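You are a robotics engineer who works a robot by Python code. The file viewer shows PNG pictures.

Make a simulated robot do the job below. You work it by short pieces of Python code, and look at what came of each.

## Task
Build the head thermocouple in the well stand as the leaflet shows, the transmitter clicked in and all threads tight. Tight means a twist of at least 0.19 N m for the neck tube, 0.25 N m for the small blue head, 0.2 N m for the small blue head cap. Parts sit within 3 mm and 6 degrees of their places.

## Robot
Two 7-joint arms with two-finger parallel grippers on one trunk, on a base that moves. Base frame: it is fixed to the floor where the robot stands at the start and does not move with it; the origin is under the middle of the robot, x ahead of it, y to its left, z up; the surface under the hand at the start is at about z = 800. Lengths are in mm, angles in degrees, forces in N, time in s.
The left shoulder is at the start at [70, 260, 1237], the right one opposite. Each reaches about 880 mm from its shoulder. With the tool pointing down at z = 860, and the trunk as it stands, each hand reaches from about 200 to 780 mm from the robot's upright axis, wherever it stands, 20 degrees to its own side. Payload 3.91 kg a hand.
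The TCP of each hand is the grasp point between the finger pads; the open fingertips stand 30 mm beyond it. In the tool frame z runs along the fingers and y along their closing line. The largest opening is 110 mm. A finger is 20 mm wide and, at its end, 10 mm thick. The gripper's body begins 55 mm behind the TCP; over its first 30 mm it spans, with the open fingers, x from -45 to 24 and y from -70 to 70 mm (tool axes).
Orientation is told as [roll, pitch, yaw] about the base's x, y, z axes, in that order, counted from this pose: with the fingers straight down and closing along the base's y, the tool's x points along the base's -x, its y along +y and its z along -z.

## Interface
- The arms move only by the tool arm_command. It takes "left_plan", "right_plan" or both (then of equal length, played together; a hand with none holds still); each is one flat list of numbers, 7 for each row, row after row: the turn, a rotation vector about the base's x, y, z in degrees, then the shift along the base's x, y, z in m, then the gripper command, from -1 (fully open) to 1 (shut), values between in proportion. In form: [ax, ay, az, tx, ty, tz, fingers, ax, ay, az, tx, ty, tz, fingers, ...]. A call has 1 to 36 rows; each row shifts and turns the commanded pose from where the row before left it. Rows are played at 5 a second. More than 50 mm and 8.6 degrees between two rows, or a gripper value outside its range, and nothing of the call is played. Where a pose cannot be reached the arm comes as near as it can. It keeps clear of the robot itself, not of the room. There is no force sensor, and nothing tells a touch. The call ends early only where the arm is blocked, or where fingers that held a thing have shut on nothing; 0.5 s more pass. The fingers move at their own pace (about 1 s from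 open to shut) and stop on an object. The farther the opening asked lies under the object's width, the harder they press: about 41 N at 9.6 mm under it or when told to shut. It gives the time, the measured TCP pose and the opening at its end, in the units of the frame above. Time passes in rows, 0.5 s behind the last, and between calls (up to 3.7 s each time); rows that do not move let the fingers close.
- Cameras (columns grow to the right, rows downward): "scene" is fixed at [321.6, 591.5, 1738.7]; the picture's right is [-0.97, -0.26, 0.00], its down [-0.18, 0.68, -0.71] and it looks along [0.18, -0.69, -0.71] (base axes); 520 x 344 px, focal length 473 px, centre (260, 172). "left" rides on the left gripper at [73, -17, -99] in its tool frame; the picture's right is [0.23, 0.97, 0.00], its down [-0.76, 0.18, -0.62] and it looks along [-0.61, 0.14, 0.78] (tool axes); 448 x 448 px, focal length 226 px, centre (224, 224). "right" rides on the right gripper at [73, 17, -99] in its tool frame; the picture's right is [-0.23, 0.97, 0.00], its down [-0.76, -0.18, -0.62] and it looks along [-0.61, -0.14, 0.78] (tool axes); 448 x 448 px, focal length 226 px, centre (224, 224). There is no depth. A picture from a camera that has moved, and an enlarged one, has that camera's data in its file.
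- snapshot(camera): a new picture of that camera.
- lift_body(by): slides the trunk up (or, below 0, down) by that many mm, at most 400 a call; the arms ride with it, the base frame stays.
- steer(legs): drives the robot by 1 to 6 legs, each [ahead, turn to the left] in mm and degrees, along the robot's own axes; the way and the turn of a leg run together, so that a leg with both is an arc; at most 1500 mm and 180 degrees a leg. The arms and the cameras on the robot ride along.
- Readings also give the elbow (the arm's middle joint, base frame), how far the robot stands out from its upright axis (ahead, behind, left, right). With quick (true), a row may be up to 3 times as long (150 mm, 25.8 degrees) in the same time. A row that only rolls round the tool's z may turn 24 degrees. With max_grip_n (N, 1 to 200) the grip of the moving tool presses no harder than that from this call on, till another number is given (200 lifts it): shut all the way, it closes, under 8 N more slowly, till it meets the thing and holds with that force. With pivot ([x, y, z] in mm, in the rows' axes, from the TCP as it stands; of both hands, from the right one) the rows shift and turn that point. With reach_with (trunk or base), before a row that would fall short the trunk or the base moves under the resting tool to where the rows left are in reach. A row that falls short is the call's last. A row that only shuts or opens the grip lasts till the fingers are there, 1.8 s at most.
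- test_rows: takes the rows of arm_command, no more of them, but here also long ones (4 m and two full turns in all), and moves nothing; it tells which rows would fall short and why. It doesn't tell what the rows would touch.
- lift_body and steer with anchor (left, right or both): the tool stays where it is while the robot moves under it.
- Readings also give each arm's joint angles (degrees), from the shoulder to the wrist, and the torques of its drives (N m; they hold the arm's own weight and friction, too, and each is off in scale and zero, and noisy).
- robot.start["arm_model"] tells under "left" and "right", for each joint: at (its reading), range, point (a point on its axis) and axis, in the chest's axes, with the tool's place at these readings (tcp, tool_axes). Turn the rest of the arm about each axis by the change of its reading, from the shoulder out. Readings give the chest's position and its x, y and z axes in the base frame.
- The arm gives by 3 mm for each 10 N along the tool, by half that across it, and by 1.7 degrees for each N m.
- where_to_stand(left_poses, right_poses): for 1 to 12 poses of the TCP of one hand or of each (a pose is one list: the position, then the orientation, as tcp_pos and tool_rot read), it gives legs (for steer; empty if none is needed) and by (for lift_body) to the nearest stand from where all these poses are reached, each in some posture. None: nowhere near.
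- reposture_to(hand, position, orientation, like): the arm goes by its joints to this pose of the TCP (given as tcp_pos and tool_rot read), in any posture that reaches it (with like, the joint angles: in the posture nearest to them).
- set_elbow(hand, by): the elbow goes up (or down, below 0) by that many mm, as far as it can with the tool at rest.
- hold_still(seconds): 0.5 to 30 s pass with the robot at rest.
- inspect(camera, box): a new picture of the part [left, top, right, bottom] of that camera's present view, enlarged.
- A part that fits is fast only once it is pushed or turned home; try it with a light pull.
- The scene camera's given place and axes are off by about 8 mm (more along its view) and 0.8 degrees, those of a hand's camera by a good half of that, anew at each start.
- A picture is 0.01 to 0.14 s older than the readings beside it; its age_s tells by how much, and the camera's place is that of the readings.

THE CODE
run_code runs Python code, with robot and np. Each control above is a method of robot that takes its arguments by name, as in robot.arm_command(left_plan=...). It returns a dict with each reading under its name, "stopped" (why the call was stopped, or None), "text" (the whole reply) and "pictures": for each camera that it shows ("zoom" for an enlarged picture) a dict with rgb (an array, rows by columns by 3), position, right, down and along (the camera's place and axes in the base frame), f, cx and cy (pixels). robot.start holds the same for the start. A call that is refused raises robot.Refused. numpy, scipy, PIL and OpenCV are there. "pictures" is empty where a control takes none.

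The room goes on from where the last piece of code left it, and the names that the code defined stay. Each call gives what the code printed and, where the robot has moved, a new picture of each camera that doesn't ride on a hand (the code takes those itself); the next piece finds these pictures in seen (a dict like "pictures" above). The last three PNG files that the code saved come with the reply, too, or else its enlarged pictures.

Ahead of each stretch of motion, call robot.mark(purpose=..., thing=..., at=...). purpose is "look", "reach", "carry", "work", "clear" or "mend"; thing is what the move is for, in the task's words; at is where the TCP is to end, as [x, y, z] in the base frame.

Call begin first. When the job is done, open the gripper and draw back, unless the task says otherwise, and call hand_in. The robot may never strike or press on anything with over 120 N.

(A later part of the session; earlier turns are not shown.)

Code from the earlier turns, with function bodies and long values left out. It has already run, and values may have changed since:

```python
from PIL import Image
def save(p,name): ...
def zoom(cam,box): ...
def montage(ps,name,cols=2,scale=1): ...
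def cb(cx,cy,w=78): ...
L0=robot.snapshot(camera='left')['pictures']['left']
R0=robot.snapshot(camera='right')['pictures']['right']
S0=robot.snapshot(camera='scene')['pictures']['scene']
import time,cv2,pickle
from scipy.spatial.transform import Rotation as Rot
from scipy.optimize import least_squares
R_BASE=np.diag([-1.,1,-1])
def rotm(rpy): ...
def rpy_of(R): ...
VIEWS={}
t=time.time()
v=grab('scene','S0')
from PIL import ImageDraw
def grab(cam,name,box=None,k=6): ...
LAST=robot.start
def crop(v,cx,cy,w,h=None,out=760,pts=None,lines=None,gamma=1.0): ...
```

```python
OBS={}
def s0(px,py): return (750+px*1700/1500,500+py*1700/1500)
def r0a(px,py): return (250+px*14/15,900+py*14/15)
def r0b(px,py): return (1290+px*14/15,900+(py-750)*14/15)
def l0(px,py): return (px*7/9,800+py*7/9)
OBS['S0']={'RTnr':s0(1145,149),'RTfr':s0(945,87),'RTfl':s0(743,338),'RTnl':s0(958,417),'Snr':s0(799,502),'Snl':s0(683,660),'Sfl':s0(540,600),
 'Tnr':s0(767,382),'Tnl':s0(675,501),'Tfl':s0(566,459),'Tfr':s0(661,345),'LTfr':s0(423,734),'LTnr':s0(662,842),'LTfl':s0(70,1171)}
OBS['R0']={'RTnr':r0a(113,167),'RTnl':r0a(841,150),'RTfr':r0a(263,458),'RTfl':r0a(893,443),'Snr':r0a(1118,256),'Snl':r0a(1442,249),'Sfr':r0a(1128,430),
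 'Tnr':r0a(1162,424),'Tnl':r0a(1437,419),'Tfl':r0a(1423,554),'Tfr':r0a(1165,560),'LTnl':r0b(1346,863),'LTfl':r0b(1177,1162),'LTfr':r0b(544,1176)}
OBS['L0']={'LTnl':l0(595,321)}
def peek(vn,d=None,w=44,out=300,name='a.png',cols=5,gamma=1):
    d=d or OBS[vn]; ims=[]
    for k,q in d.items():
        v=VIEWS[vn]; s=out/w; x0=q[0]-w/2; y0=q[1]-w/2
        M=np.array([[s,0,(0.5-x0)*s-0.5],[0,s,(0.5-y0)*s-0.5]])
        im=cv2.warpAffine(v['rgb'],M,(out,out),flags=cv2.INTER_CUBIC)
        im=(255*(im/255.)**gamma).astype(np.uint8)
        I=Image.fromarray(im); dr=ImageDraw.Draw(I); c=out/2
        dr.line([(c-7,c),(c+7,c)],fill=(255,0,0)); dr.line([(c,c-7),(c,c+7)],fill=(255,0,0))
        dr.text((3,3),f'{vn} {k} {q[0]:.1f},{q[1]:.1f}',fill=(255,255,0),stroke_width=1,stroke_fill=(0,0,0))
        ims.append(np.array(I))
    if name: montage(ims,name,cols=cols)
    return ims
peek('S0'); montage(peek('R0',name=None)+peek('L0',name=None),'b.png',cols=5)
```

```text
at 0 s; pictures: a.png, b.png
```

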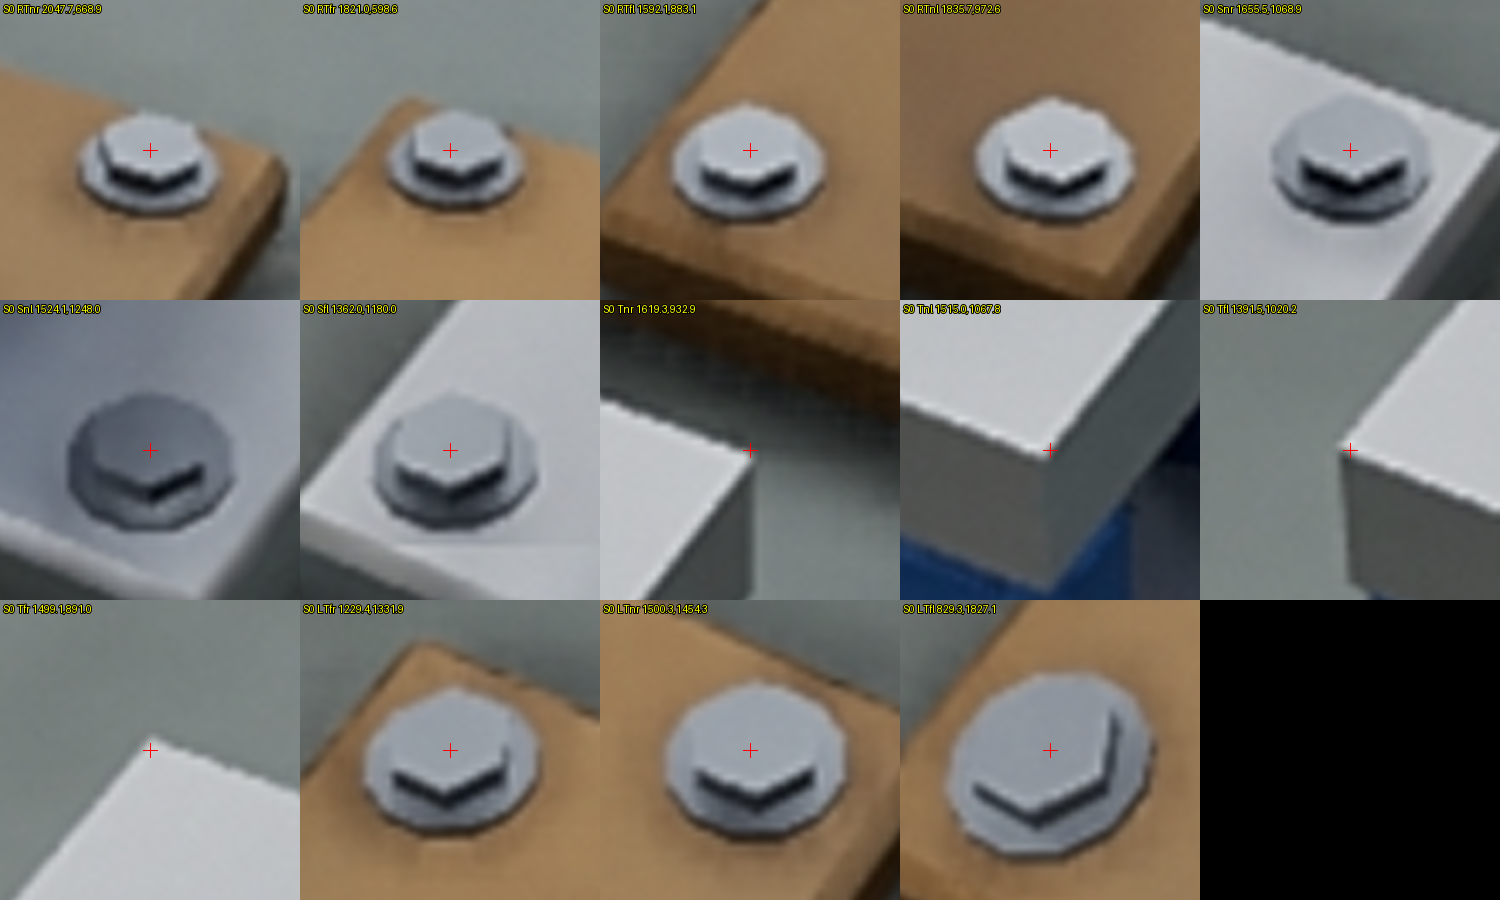

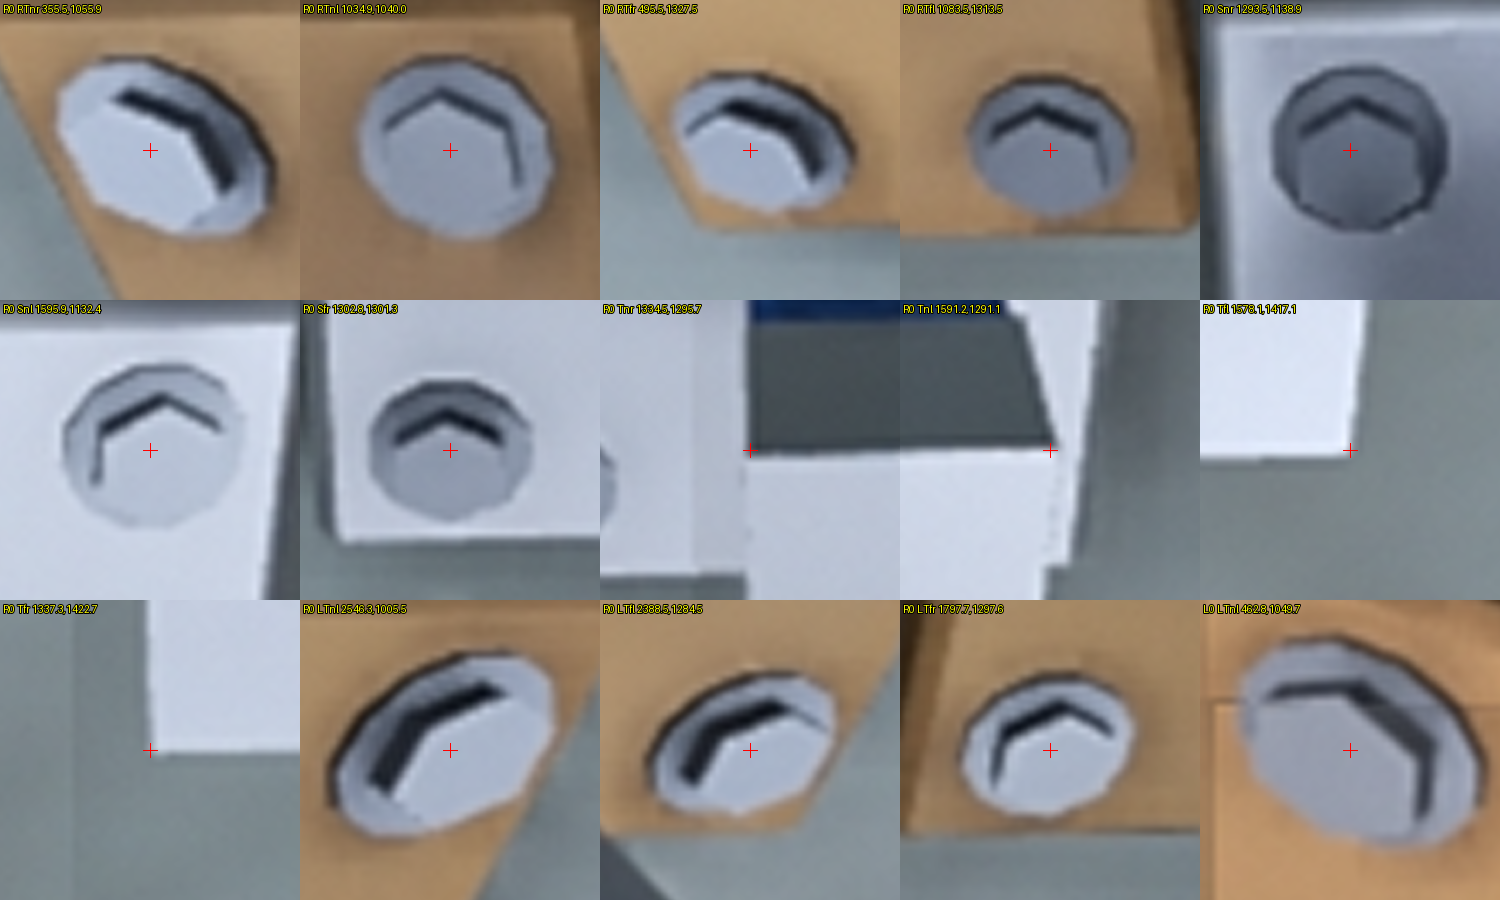

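```python
def corr(vn,d,w=44,out=300):
    for k,(a,b) in d.items():
        q=OBS[vn][k]; OBS[vn][k]=(q[0]+a*w/out,q[1]+b*w/out)
corr('S0',dict(RTnr=(2,-5),RTfr=(7,-7),RTfl=(-2,-7),RTnl=(5,-10),Snr=(3,-12),Snl=(-2,-8),Sfl=(0,-8),Tnr=(3,7),Tnl=(-4,10),Tfl=(-12,-2),Tfr=(0,-13),LTfr=(0,-7),LTnr=(5,-10),LTfl=(-4,-5)))
corr('R0',dict(RTnr=(-4,13),RTnl=(0,15),RTfr=(-3,10),RTfl=(-4,12),Snr=(8,18),Snl=(8,14),Sfr=(0,18),Tnr=(-2,7),Tnl=(6,-3),Tfl=(0,6),Tfr=(5,4),LTnl=(15,7),LTfl=(13,10),LTfr=(5,13)))
corr('L0',dict(LTnl=(-8,11)))
CAL={c:np.zeros(6) for c in('scene','left','right')}
VD={}
def campose(v,cal=None,vd=None):
    if isinstance(v,str): v=VIEWS[v]
    c=(cal or CAL)[v['cam']]
    if 'R' not in v:
        R=np.stack([v['right'],v['down'],v['along']],1); U,_,Vt=np.linalg.svd(R); v['R']=U@Vt
    R=v['R']; d=(VD if vd is None else vd).get(v['name'],np.zeros(6))
    c=c+d
    return v['position']+R@c[:3], R@Rot.from_rotvec(np.radians(c[3:])).as_matrix()
def proj(v,X,cal=None,vd=None):
    if isinstance(v,str): v=VIEWS[v]
    C,R=campose(v,cal,vd); Y=(np.asarray(X,float)-C)@R
    return np.stack([v['cx']+v['f']*Y[...,0]/Y[...,2],v['cy']+v['f']*Y[...,1]/Y[...,2]],-1)
def ray(v,q):
    if isinstance(v,str): v=VIEWS[v]
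    C,R=campose(v); d=R@np.array([(q[0]-v['cx'])/v['f'],(q[1]-v['cy'])/v['f'],1]); return C,d/np.linalg.norm(d)
def onz(v,q,z):
    C,d=ray(v,q); return C+d*(z-C[2])/d[2]
def tri(obs):
    A=np.zeros((3,3));b=np.zeros(3);rs=[]
    for vn,q in obs.items():
        C,d=ray(vn,q); P=np.eye(3)-np.outer(d,d); A+=P;b+=P@C; rs.append((C,P))
    X=np.linalg.solve(A,b); return X,np.array([np.linalg.norm(P@(X-C)) for C,P in rs])
for k in OBS['R0']:
    o={vn:OBS[vn][k] for vn in OBS if k in OBS[vn]}
    if len(o)>1: print(k,*tri(o))
montage([crop('S0',1015,1720,300),crop('R0',2480,1240,340),crop('L0',200,1260,380),crop('S0',1505,970,160)],'a.png')
montage([crop('R0',1344,1300,2688,1400,out=1500),crop('L0',1344,1300,2688,1400,out=1500)],'b.png',cols=1)
montage([crop('S0',2200,450,600),crop('S0',1170,1575,200),crop('S0',1300,1425,200),crop('S0',1880,710,260)],'c.png')
```

```text
RTnr [ 376.25 -552.16  878.48] [0.17 0.17]
RTnl [ 440.88 -343.49  849.29] [1.29 1.29]
RTfr [ 495.8  -594.01  865.84] [2.82 2.82]
RTfl [ 562.25 -374.3   846.95] [0.81 0.81]
Snr [ 506.51 -267.03  844.81] [0.94 0.94]
Snl [ 536.72 -155.86  839.49] [1.23 1.23]
Tnr [ 521.   -256.44  930.16] [0. 0.]
Tnl [ 543.9 -172.8  926.3] [0.5 0.5]
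Tfl [ 600.04 -186.31  926.29] [0.13 0.13]
Tfr [ 577.   -270.36  929.5 ] [0.75 0.75]
LTnl [599.19 209.26 810.37] [1.33 1.33]
LTfl [704.87 161.21 831.15] [1.25 1.25]
LTfr [641.58 -84.8  834.99] [0.74 0.74]
at 0 s; pictures: a.png, b.png, c.png
```

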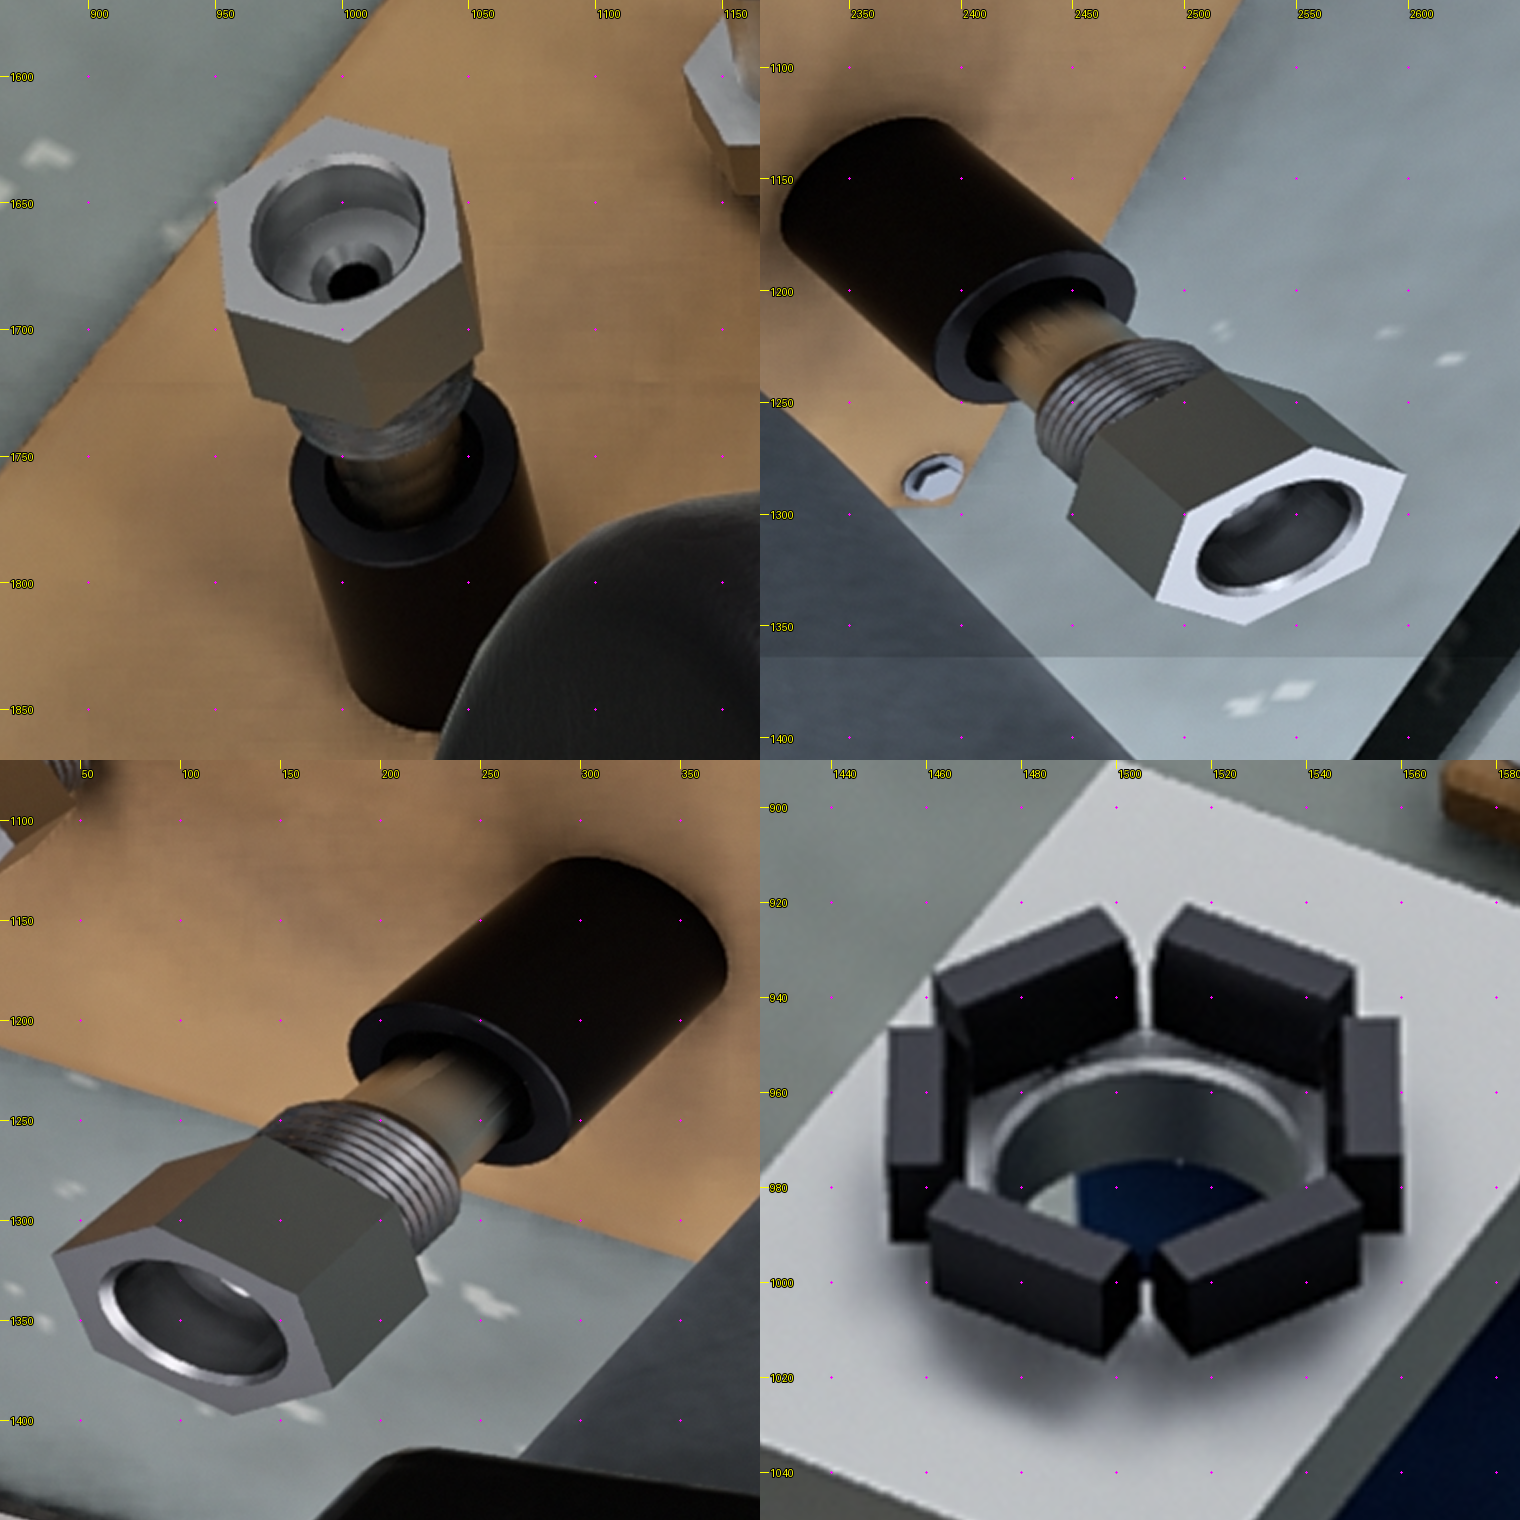

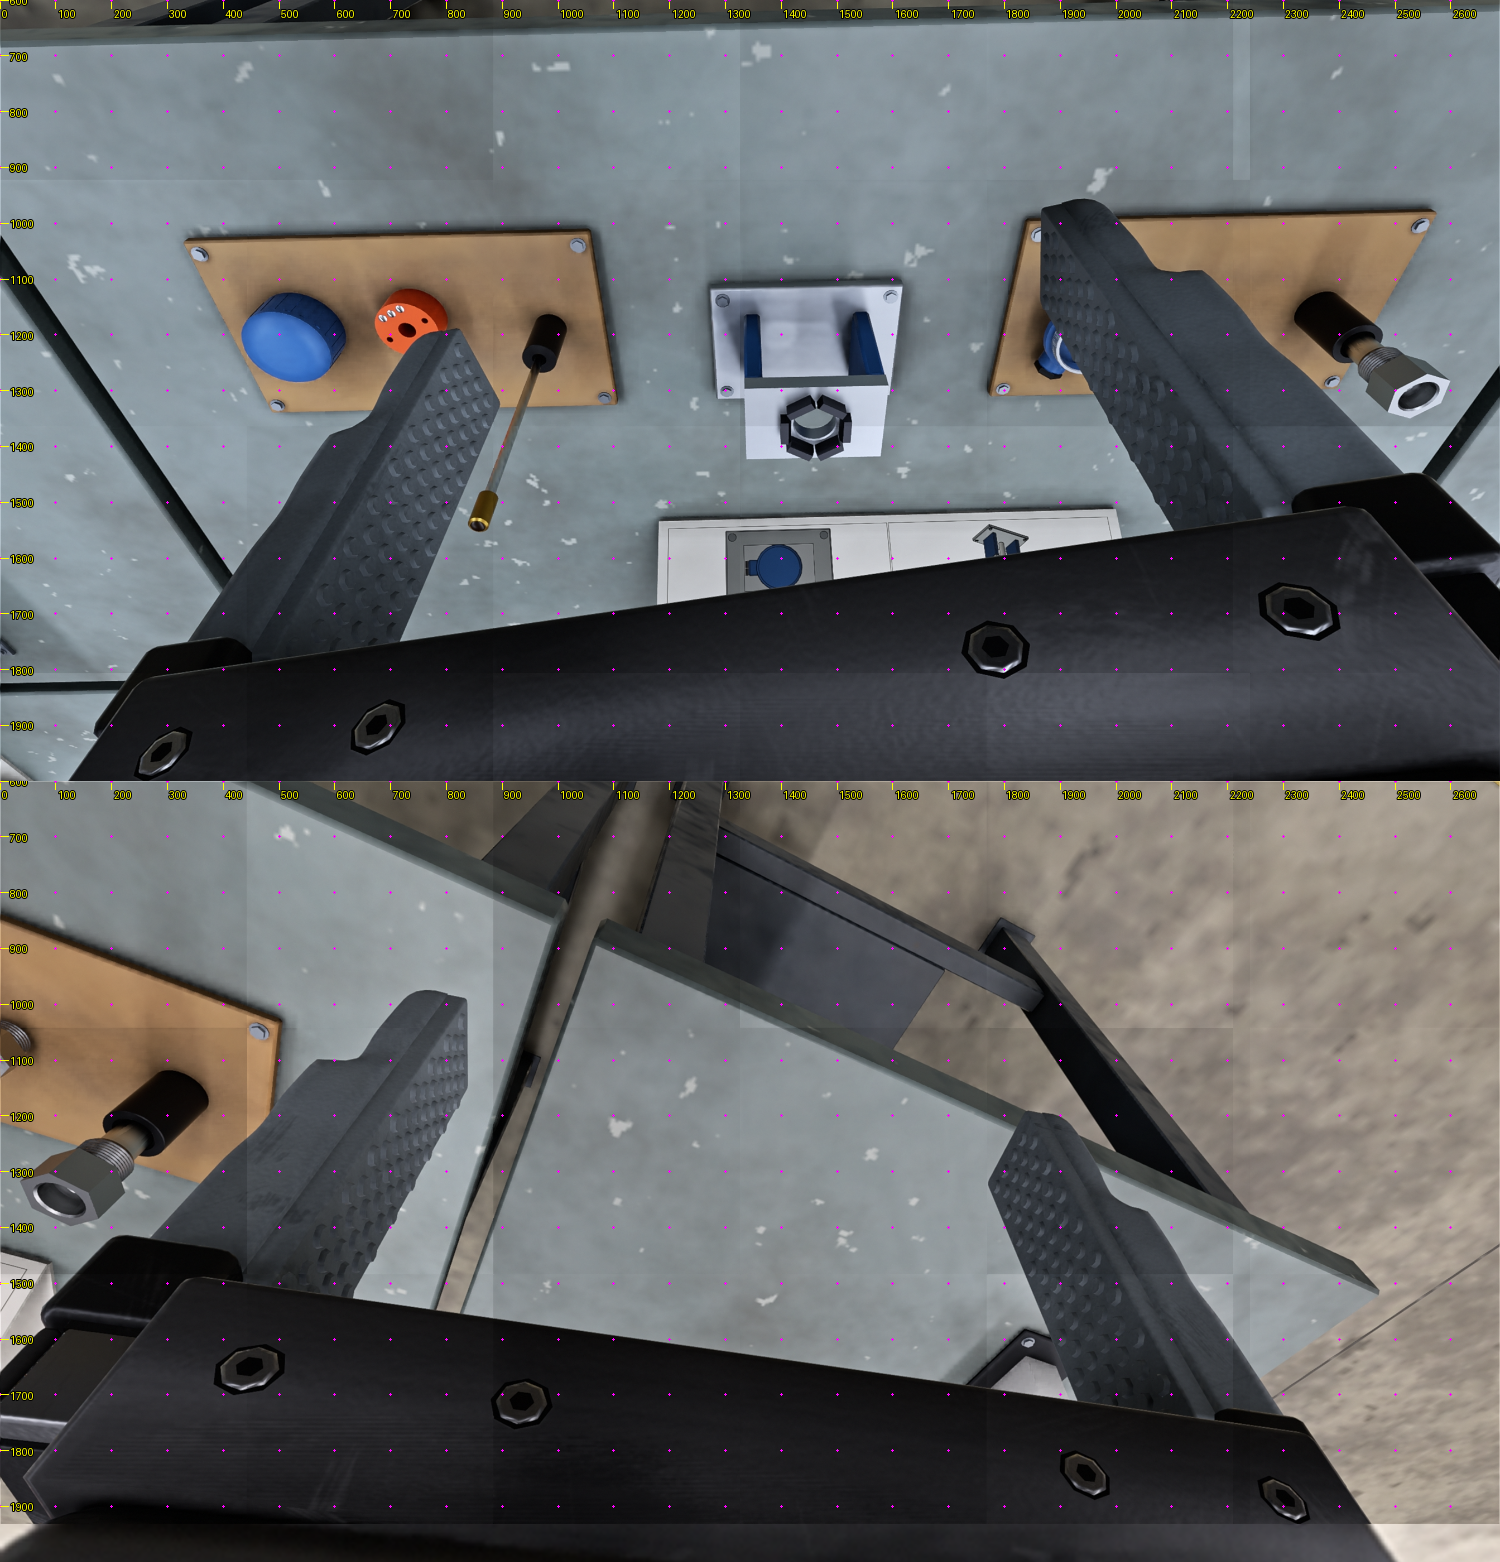

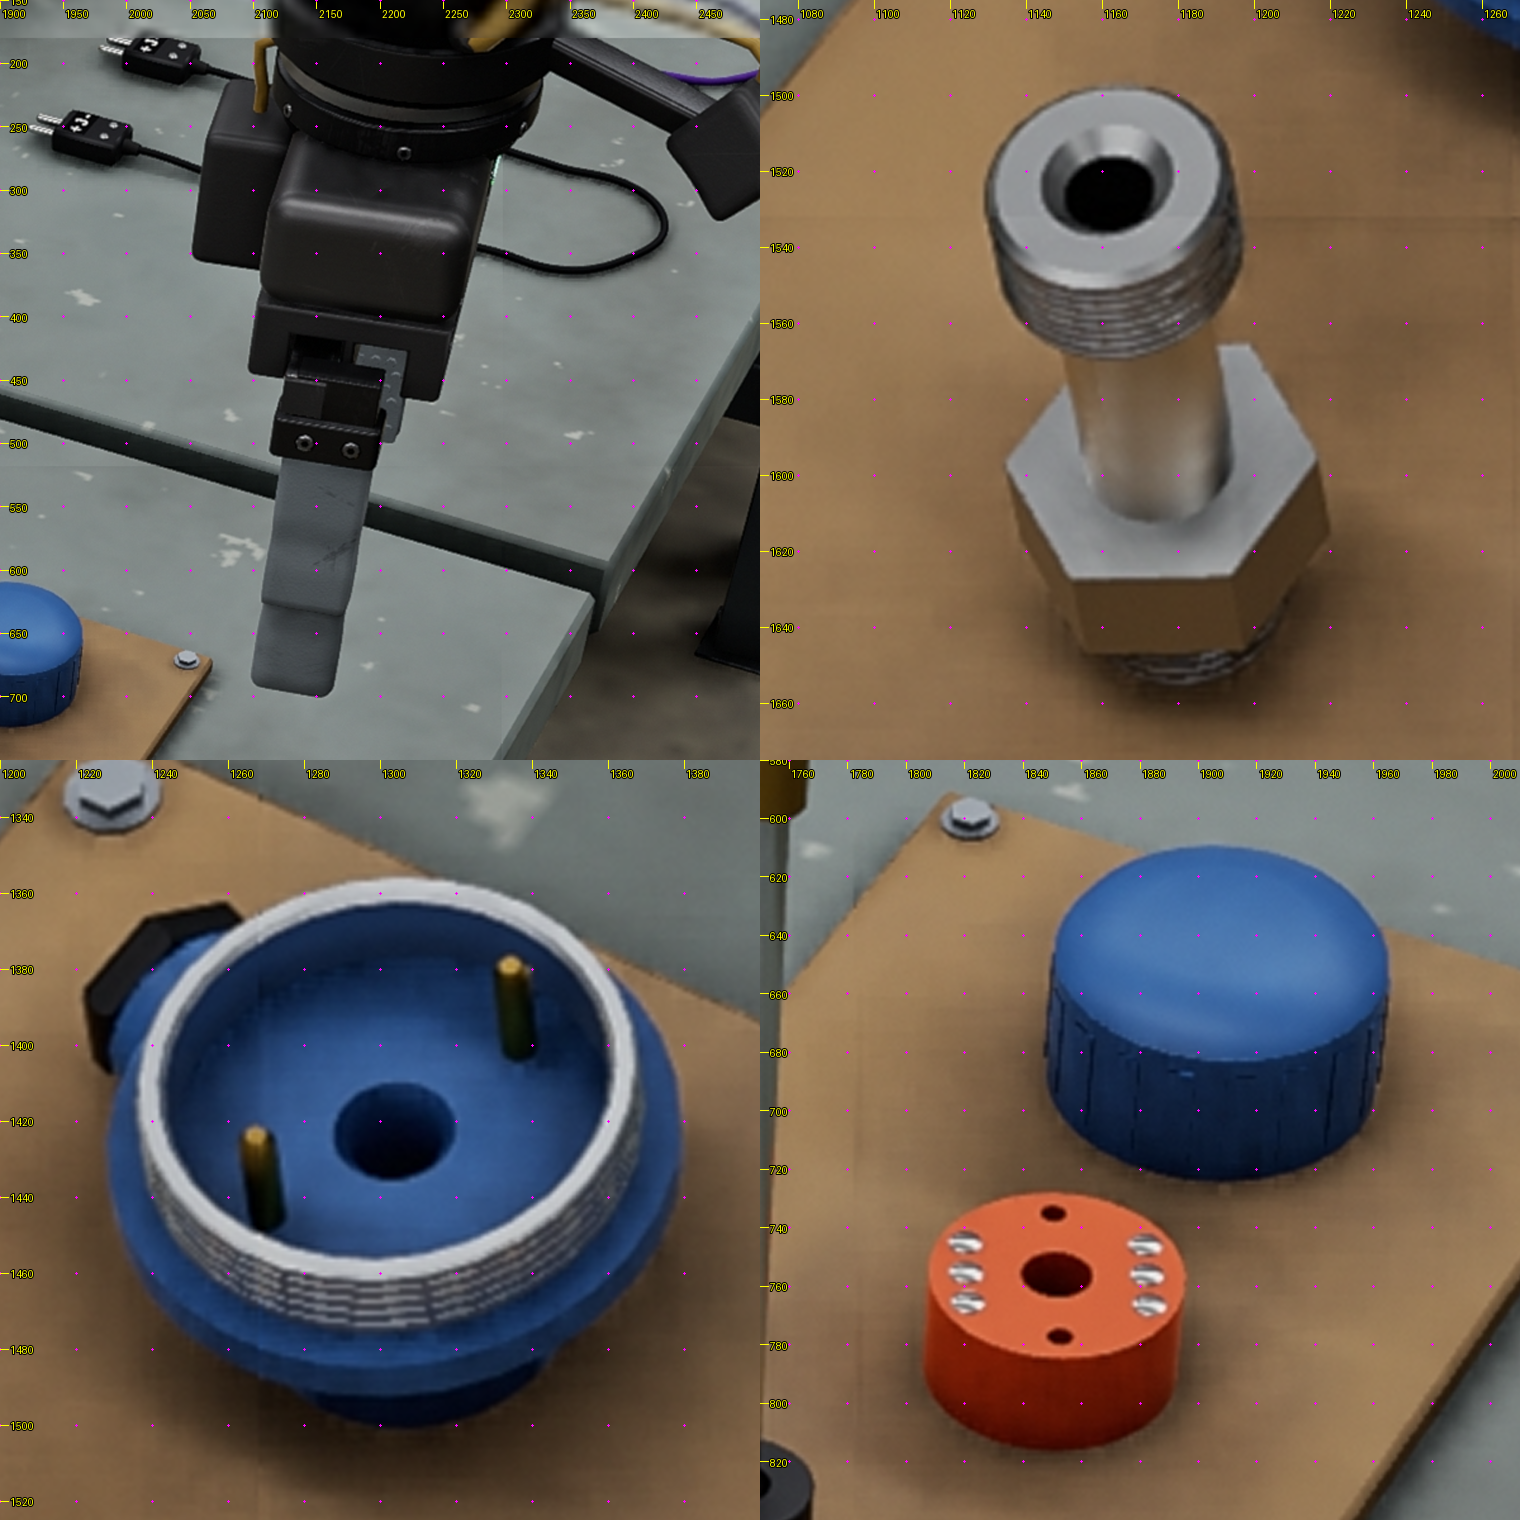

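```python
def cr(cx,cy,w,out=760,h=None):
    h=h or w
    return lambda px,py:(cx-w/2+px*w/out,cy-h/2+py*w/out)
f=cr(1015,1720,300)
for k,q in zip(['W1','W2','W3','W4','W5','W6','W3b','W4b','W5b'],[(327,115),(449,149),(461,265),(351,343),(227,309),(217,191),(483,350),(374,428),(252,394)]): OBS['S0'][k]=f(*q)
f=cr(2480,1240,340)
for k,q in zip(['W1','W2','W3','W4','W5','W6','W1b','W2b','W3b','W4b'],[(395,599),(426,511),(554,446),(646,474),(609,563),(484,625),(307,519),(340,435),(463,371),(546,394)]): OBS['R0'][k]=f(*q)
f=cr(200,1260,380)
for k,q in zip(['W1','W2','W3','W4','W5','W6','W2b','W3b','W4b','W5b'],[(94,589),(52,493),(157,466),(297,534),(333,628),(234,656),(164,403),(259,376),(391,441),(428,535)]): OBS['L0'][k]=f(*q)
def toolpose(st,h): return np.array(st[h+'_tcp_pos'],float),rotm(st[h+'_tool_rot'])
ims=[]
for vn,h in(('R0','right'),('L0','left')):
    p,R=toolpose(robot.start,h)
    print(h,R.T@(VIEWS[vn]['position']-p),'\n',(R.T@campose(vn)[1]).round(4).tolist())
    for sy in(-1,1):
        P=np.array([[10,sy*55,-20],[10,sy*55,30],[-10,sy*55,30],[-10,sy*55,-20]])@R.T+p
        q=proj(vn,P); c=q[1:3].mean(0)+[0,40]; print(q[1:3],c.round())
        ims.append(crop(vn,*c.round(),380,lines=[q],gamma=0.7))
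montage(ims,'a.png')
```

```text
right [ 74.15  18.84 -98.79] 
 [[-0.2268, -0.7621, -0.6065], [0.9739, -0.1775, -0.1411], [-0.0001, -0.6227, 0.7825]]
[[ 826.56 1179.94]
 [ 903.09 1319.38]] [ 865. 1290.]
[[1844.44  964.62]
 [1844.92 1136.62]] [1845. 1091.]
left [ 71.83 -14.93 -98.15] 
 [[0.2248, -0.7629, -0.6062], [0.9744, 0.1735, 0.143], [-0.0039, -0.6229, 0.7823]]
[[ 796.    937.93]
 [ 799.88 1115.37]] [ 798. 1067.]
[[1836.37 1155.99]
 [1760.96 1299.44]] [1799. 1268.]
at 0 s; pictures: a.png
```

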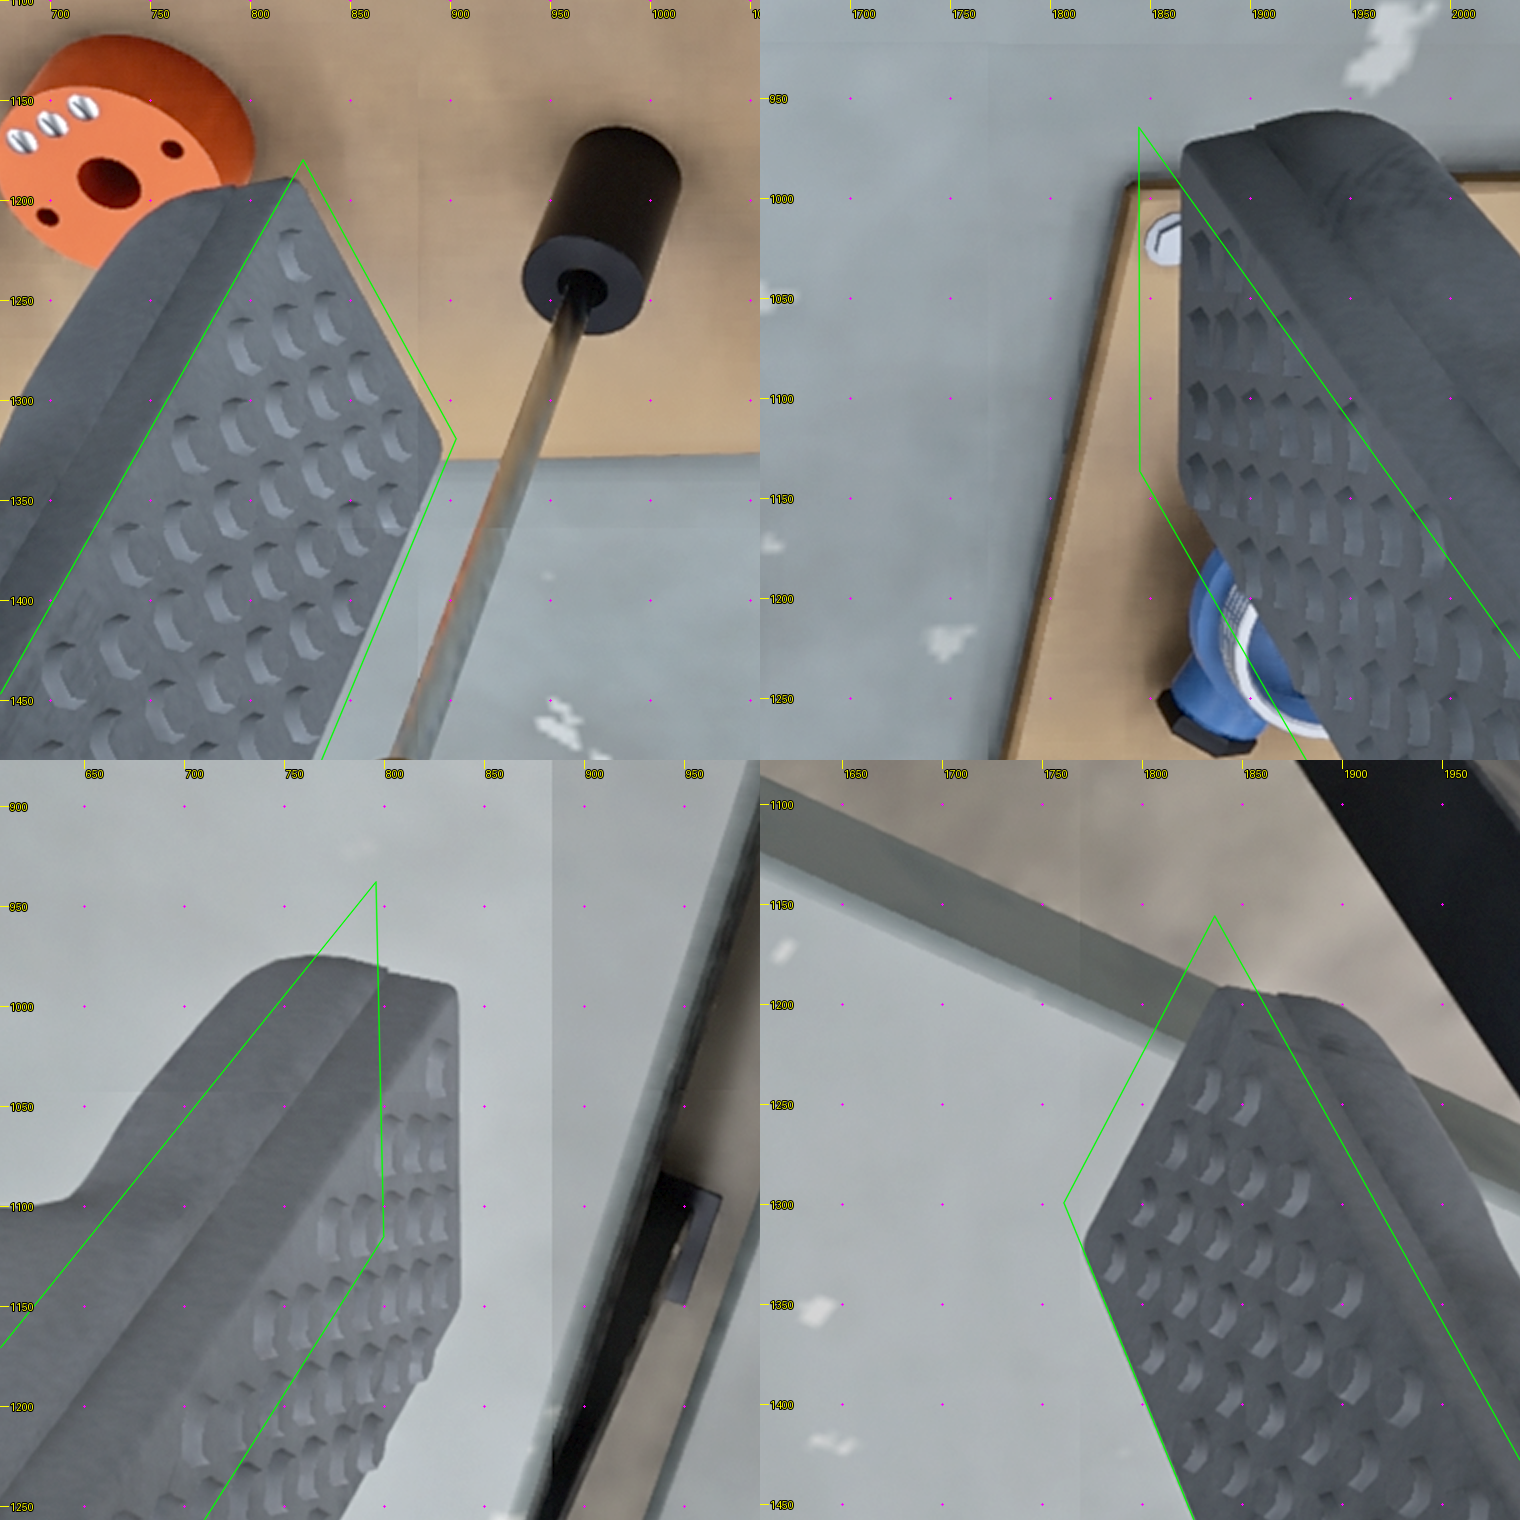

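```python
def nomcam(h):
    s=1 if h=='right' else -1; a=np.radians(13)*s; pch=np.arcsin(0.6228)
    r=np.array([-np.sin(a),np.cos(a),0]); al=np.array([-np.sin(pch)*np.cos(a),-np.sin(pch)*np.sin(a),np.cos(pch)]); d=np.cross(al,r)
    return np.array([75*np.cos(a),75*np.sin(a),-99.]),np.stack([r,d,al],1)
for h in('left','right'):
    p,R=nomcam(h)
    VIEWS['tool_'+h]=dict(cam=h,name='tool_'+h,position=p,R=R,f=VIEWS['R0']['f'],cx=1344.,cy=1344.)
TOBS={'right':{},'left':{}}
f=cr(865,1290,380); TOBS['right']['tip+-']=f(296,176); TOBS['right']['tip--']=f(445,447)
f=cr(1845,1091,380); TOBS['right']['tip++']=f(423,143); TOBS['right']['tip-+']=f(418,478)
f=cr(798,1067,380); TOBS['left']['tip+-']=f(458,226); TOBS['left']['tip--']=f(461,552)
f=cr(1799,1268,380); TOBS['left']['tip++']=f(462,224); TOBS['left']['tip-+']=f(322,482)
grab('right','R0b',[0,260,448,340]); grab('left','L0b',[0,260,448,333])
f=cr(1344,1300,2688,1500,1400)
for k,q in zip(['s1','s2','s3','s4'],[(162,752),(378,726),(995,647),(1299,608)]): TOBS['right'][k]=f(*q)
for k,q in zip(['s1','s2','s3','s4'],[(250,586),(522,620),(1086,692),(1286,717)]): TOBS['left'][k]=f(*q)
montage(peek('R0b',{k:v for k,v in TOBS['right'].items() if k[0]=='s'},w=150,out=375,name=None,gamma=0.6)+peek('L0b',{k:v for k,v in TOBS['left'].items() if k[0]=='s'},w=150,out=375,name=None,gamma=0.6),'a.png',cols=4)
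```

```text
at 0 s; pictures: a.png
```

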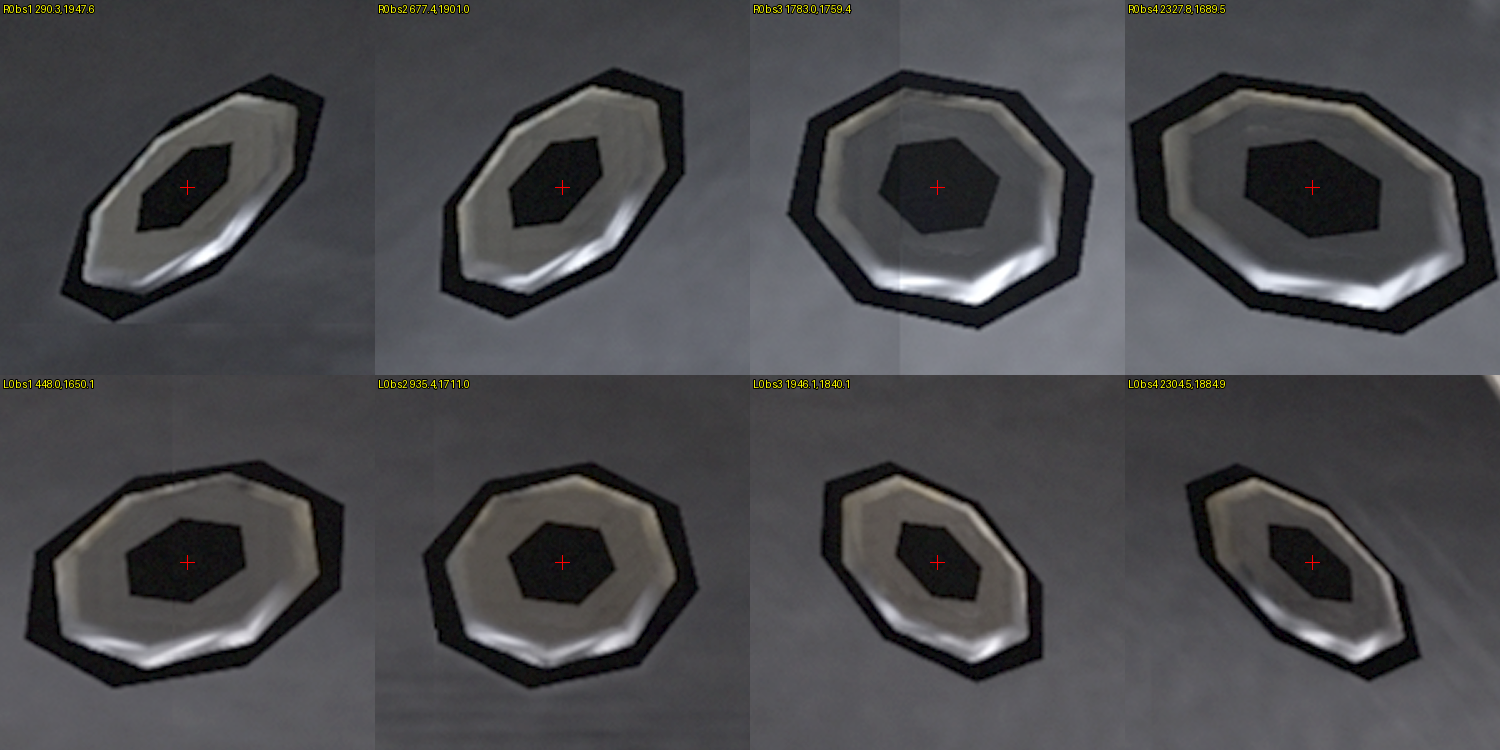

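```python
for h,d in(('right',[(-2,0),(-6,-5),(2,-2),(1,1)]),('left',[(-1,-2),(0,0),(1,0),(-1,1)])):
    for k,e in zip(['s1','s2','s3','s4'],d): TOBS[h][k]=tuple(np.array(TOBS[h][k])+np.array(e)*0.4)
PTS={}
GP=np.array([10,30,24,48,24,-42.])
SIGV=[0.6,0.12]
def bundle(verbose=True,extra=None):
    global GP
    names=sorted({k for vn in OBS for k in OBS[vn] if sum(k in OBS[w] for w in OBS)>1 or k[:2] in('RT','LT') or k in('Sfl','Sfr')})
    for k in names:
        if k not in PTS:
            o={vn:OBS[vn][k] for vn in OBS if k in OBS[vn]}
            PTS[k]=tri(o)[0] if len(o)>1 else onz(*list(o.items())[0],810)
    hv=[vn for vn in OBS if VIEWS[vn]['cam']!='scene']
    cams=['scene','left','right']
    x0=np.concatenate([CAL[c] for c in cams]+[GP]+[VD.get(v,np.zeros(6)) for v in hv]+[PTS[k] for k in names])
    def unpack(x):
        cal={c:x[6*i:6*i+6] for i,c in enumerate(cams)}; gp=x[18:24]
        vd={v:x[24+6*i:30+6*i] for i,v in enumerate(hv)}; o=24+6*len(hv)
        return cal,gp,vd,{k:x[o+3*i:o+3*i+3] for i,k in enumerate(names)}
    def res(x,rep=False):
        cal,gp,vd,P=unpack(x); r=[]
        for vn in OBS:
            ks=[k for k in OBS[vn] if k in P]
            e=proj(vn,np.array([P[k] for k in ks]),cal,vd)-np.array([OBS[vn][k] for k in ks])
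            r.append(e.ravel()/(0.6 if vn[0]=='S' else 1.0))
            if rep: print(vn,len(ks),'rms',np.sqrt((e**2).mean()).round(2),[(k,a.round(1)) for k,a in zip(ks,e) if np.abs(a).max()>2.5])
        for h in TOBS:
            G={'tip+-':[gp[0],-55,gp[1]],'tip--':[-gp[0],-55,gp[1]],'tip++':[gp[0],55,gp[1]],'tip-+':[-gp[0],55,gp[1]],'s1':[gp[2],-gp[3],gp[5]],'s2':[gp[2],-gp[4],gp[5]],'s3':[gp[2],gp[4],gp[5]],'s4':[gp[2],gp[3],gp[5]]}
            ks=list(TOBS[h]); e=proj('tool_'+h,np.array([G[k] for k in ks]),cal,{})-np.array([TOBS[h][k] for k in ks])
            r.append((e/np.array([[2.0 if k[0]=='t' else 0.7] for k in ks])).ravel())
            if rep: print('tool',h,e.ravel().round(1))
        r.append(cal['scene']/[6,6,12,.6,.6,.6]); r+= [cal[c]/[3,3,5,.35,.35,.35] for c in cams[1:]]
        r.append((gp-[10,30,24,48,24,-42])/[.7,.4,1,20,20,20])
        for v in hv: r.append(vd[v]/np.repeat(SIGV,3))
        for grp in([k for k in P if k[:2] in('RT','LT')],[k for k in P if k in('Snr','Snl','Sfl','Sfr')],[k for k in P if k in('Tnr','Tnl','Tfl','Tfr')],[k for k in P if k.startswith('sp')]):
            if len(grp)>1:
                z=np.array([P[k][2] for k in grp]); r.append((z-z.mean())/0.1)
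        if extra: r.append(extra(cal,vd,P))
        return np.concatenate(r)
    s=least_squares(res,x0,loss='soft_l1',f_scale=2)
    cal,GP,vd,P=unpack(s.x); CAL.update(cal); VD.update(vd); PTS.update(P)
    sd=np.sqrt(np.diag(np.linalg.inv(s.jac.T@s.jac))); c2,g2,v2,P2=unpack(sd)
    if verbose:
        res(s.x,True)
        for c in cams: print(c,CAL[c],'+-',c2[c])
        print('gp',GP)
        for v in hv: print(v,VD[v])
    return P2
P2=bundle()
for k in PTS: print(k,PTS[k],P2[k])
```

```text
S0 23 rms 0.22 []
R0 23 rms 0.31 []
L0 11 rms 0.56 []
tool right [ 0.1 -0.3  0.5 -0.1  0.1  0.2  0.7  0.9 -0.1  0.1  0.1 -0.1 -0.   0.1 -0.  -0.1]
tool left [ 0.4  0.1  0.3 -2.4 -0.3 -0.4  0.2  1.8  0.2 -0.  -0.3  0.2 -0.1 -0.2  0.1  0.1]
scene [ -2.03   5.48 -12.13  -0.46  -0.74   0.06] +- [3.04 2.29 2.77 0.1  0.15 0.14]
left [-0.53 -2.21 -3.22  0.03  0.06  0.49] +- [0.19 0.51 0.38 0.17 0.07 0.04]
right [ 1.21 -2.82  2.67 -0.15 -0.14 -0.16] +- [0.17 0.48 0.38 0.16 0.06 0.04]
gp [  9.56  29.95  23.35  45.15  24.77 -62.88]
R0 [ 0.    0.03  0.18  0.03 -0.03 -0.01]
L0 [-0.   -0.02 -0.19 -0.03 -0.07  0.03]
LTfl [724.36 174.73 807.27] [1.92 1.13 1.73]
LTfr [662.19 -80.05 807.26] [1.61 1.09 1.73]
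LTnl [596.5  206.26 807.26] [1.61 1.03 1.73]
LTnr [534.02 -48.94 807.26] [1.3  1.03 1.73]
RTfl [ 586.63 -389.7   807.26] [1.51 1.65 1.73]
RTfr [ 524.31 -644.79  807.26] [1.64 2.49 1.73]
RTnl [ 458.43 -358.53  807.27] [1.24 1.47 1.73]
RTnr [ 395.95 -613.72  807.27] [1.45 2.36 1.73]
Sfl [ 634.23 -174.25  809.08] [1.53 1.2  1.65]
Sfr [ 605.1  -293.05  809.08] [1.64 1.35 1.65]
Snl [ 554.51 -154.86  809.08] [1.34 1.01 1.65]
Snr [ 525.46 -273.77  809.09] [1.31 1.21 1.65]
Tfl [ 620.24 -186.21  900.47] [1.35 1.05 1.49]
Tfr [ 598.44 -275.92  900.47] [1.32 1.19 1.49]
Tnl [ 561.61 -172.04  900.45] [1.21 0.96 1.49]
Tnr [ 539.91 -261.59  900.47] [1.19 1.1  1.49]
W1 [659.36 134.68 911.61] [1.57 1.   1.55]
W2 [641.43 135.23 911.39] [1.52 0.99 1.52]
W2b [641.46 135.69 890.04] [1.59 1.01 1.58]
W3 [632.96 151.41 911.39] [1.5  0.99 1.5 ]
W3b [632.68 151.55 890.58] [1.54 1.   1.55]
W4 [642.24 166.49 911.7 ] [1.54 1.01 1.51]
W4b [642.18 166.25 890.1 ] [1.57 1.01 1.57]
W5 [660.18 166.01 911.75] [1.59 1.02 1.55]
W5b [660.65 165.54 889.46] [1.67 1.14 1.8 ]
W6 [668.88 149.9  911.83] [1.6  1.02 1.56]
at 0 s; pictures: none, as the robot has not moved
```

```python
def circ(c,r,n=72,ax=None):
    t=np.linspace(0,2*np.pi,n+1); P=np.stack([r*np.cos(t),r*np.sin(t),0*t],1)
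    if ax is not None:
        ax=np.array(ax,float); ax/=np.linalg.norm(ax); P=Rot.align_vectors([ax],[[0,0,1]])[0].apply(P)
    return np.array(c,float)+P
def hexa(c,r,a0): 
    t=np.radians(a0+60*np.arange(7)); return np.array(c,float)+np.stack([r*np.cos(t),r*np.sin(t),0*t],1)
print('insert top',*tri({'S0':s0(887,46),'R0':r0a(650,686)}))
print('insert holder top',*tri({'S0':s0(877,290),'R0':r0a(767,367)}))
f=cr(1880,710,260); g=cr(865,1290,380)
print('tx centre',*tri({'S0':f(297,514),'R0':g(109,183)}))
print('tx h1',*tri({'S0':f(293,453),'R0':g(47,217)}))
print('tx h2',*tri({'S0':f(300,576),'R0':g(172,149)}))
print('cap top',*tri({'S0':f(462,195),'R0':r0a(282,344)}))
print('speck',*tri({'S0':s0(713,722),'R0':r0b(377,917)}))
for q in[(1427,105),(835,1120)]: print('edge',onz('S0',s0(*q),800))
for q in[(543,348),(318,594)]: print('leaflet bottom',onz('S0',np.array(q)*6/2.5,802))
ub=np.array([np.cos(np.radians(-13.7)),np.sin(np.radians(-13.7)),0]); vb=np.array([-ub[1],ub[0],0])
for qb,qt in[((543,348),(412,124)),((318,594),(120,349))]:
    B=onz('S0',np.array(qb)*6/2.5,802); C,d=ray('S0',np.array(qt)*6/2.5); T=C+d*((B-C)@vb)/(d@vb); print('top',T,T@ub,B@ub,B@vb)
print('edge u',onz('S0',s0(835,1120),800)@ub,'stand u,v',np.array([580,-224,0])@ub,np.array([580,-224,0])@vb)
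print('tray corner',*tri({'S0':s0(966,436),'R0':r0a(864,125)}))
f=cr(1170,1575,200)
for z in(860,865,870,875,880): print('neck top',onz('S0',f(348,180),z))
for z in(822,826,830,834): print('neck hex',onz('S0',f(401,460),z))
f=cr(1300,1425,200)
for z in(840,845,850,855): print('head rim',onz('S0',f(388,317),z),onz('S0',f(395,370),z-10))
print('head foot front',onz('S0',f(410,668),805),'neck foot front',onz('S0',cr(1170,1575,200)(430,686),805))
```

```text
insert top [ 515.86 -404.86 1005.16] [0.55 0.55]
insert holder top [ 515.23 -404.75  845.21] [0.09 0.09]
tx centre [ 479.33 -494.92  825.2 ] [0.06 0.06]
tx h1 [ 483.28 -511.25  824.97] [0.02 0.02]
tx h2 [ 475.6  -478.83  825.2 ] [0.1 0.1]
cap top [ 466.77 -581.79  831.06] [0.56 0.56]
speck [ 532.65 -131.5   794.81] [0.33 0.33]
edge [ 235.3  -709.97  800.  ]
edge [425.17  65.97 800.  ]
leaflet bottom [ 737.24 -392.21  802.  ]
leaflet bottom [832.83  12.57 802.  ]
top [ 879.26 -426.83 1065.11] 955.3305684377534 809.154039134687 -206.44435223704144
top [ 983.22  -24.09 1059.25] 960.9527273539709 806.1585706748974 209.4599226533141
edge u 397.4538024627767 stand u,v 616.5502343173334 -80.2608781614139
tray corner [ 451.94 -347.39  804.29] [0.1 0.1]
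neck top [636.02  51.37 860.  ]
neck top [634.23  54.5  865.  ]
neck top [632.44  57.62 870.  ]
neck top [630.66  60.75 875.  ]
neck top [628.87  63.88 880.  ]
neck hex [632.24  57.99 822.  ]
neck hex [630.88  60.36 826.  ]
neck hex [629.53  62.73 830.  ]
neck hex [628.17  65.1  834.  ]
head rim [608.79 -26.49 840.  ] [609.01 -27.1  830.  ]
head rim [607.2 -23.  845. ] [607.43 -23.65 835.  ]
head rim [605.6  -19.51 850.  ] [605.85 -20.19 840.  ]
head rim [604.   -16.02 855.  ] [604.27 -16.74 845.  ]
head foot front [602.71  -7.94 805.  ] neck foot front [625.61  72.3  805.  ]
at 0 s; pictures: none, as the robot has not moved
```

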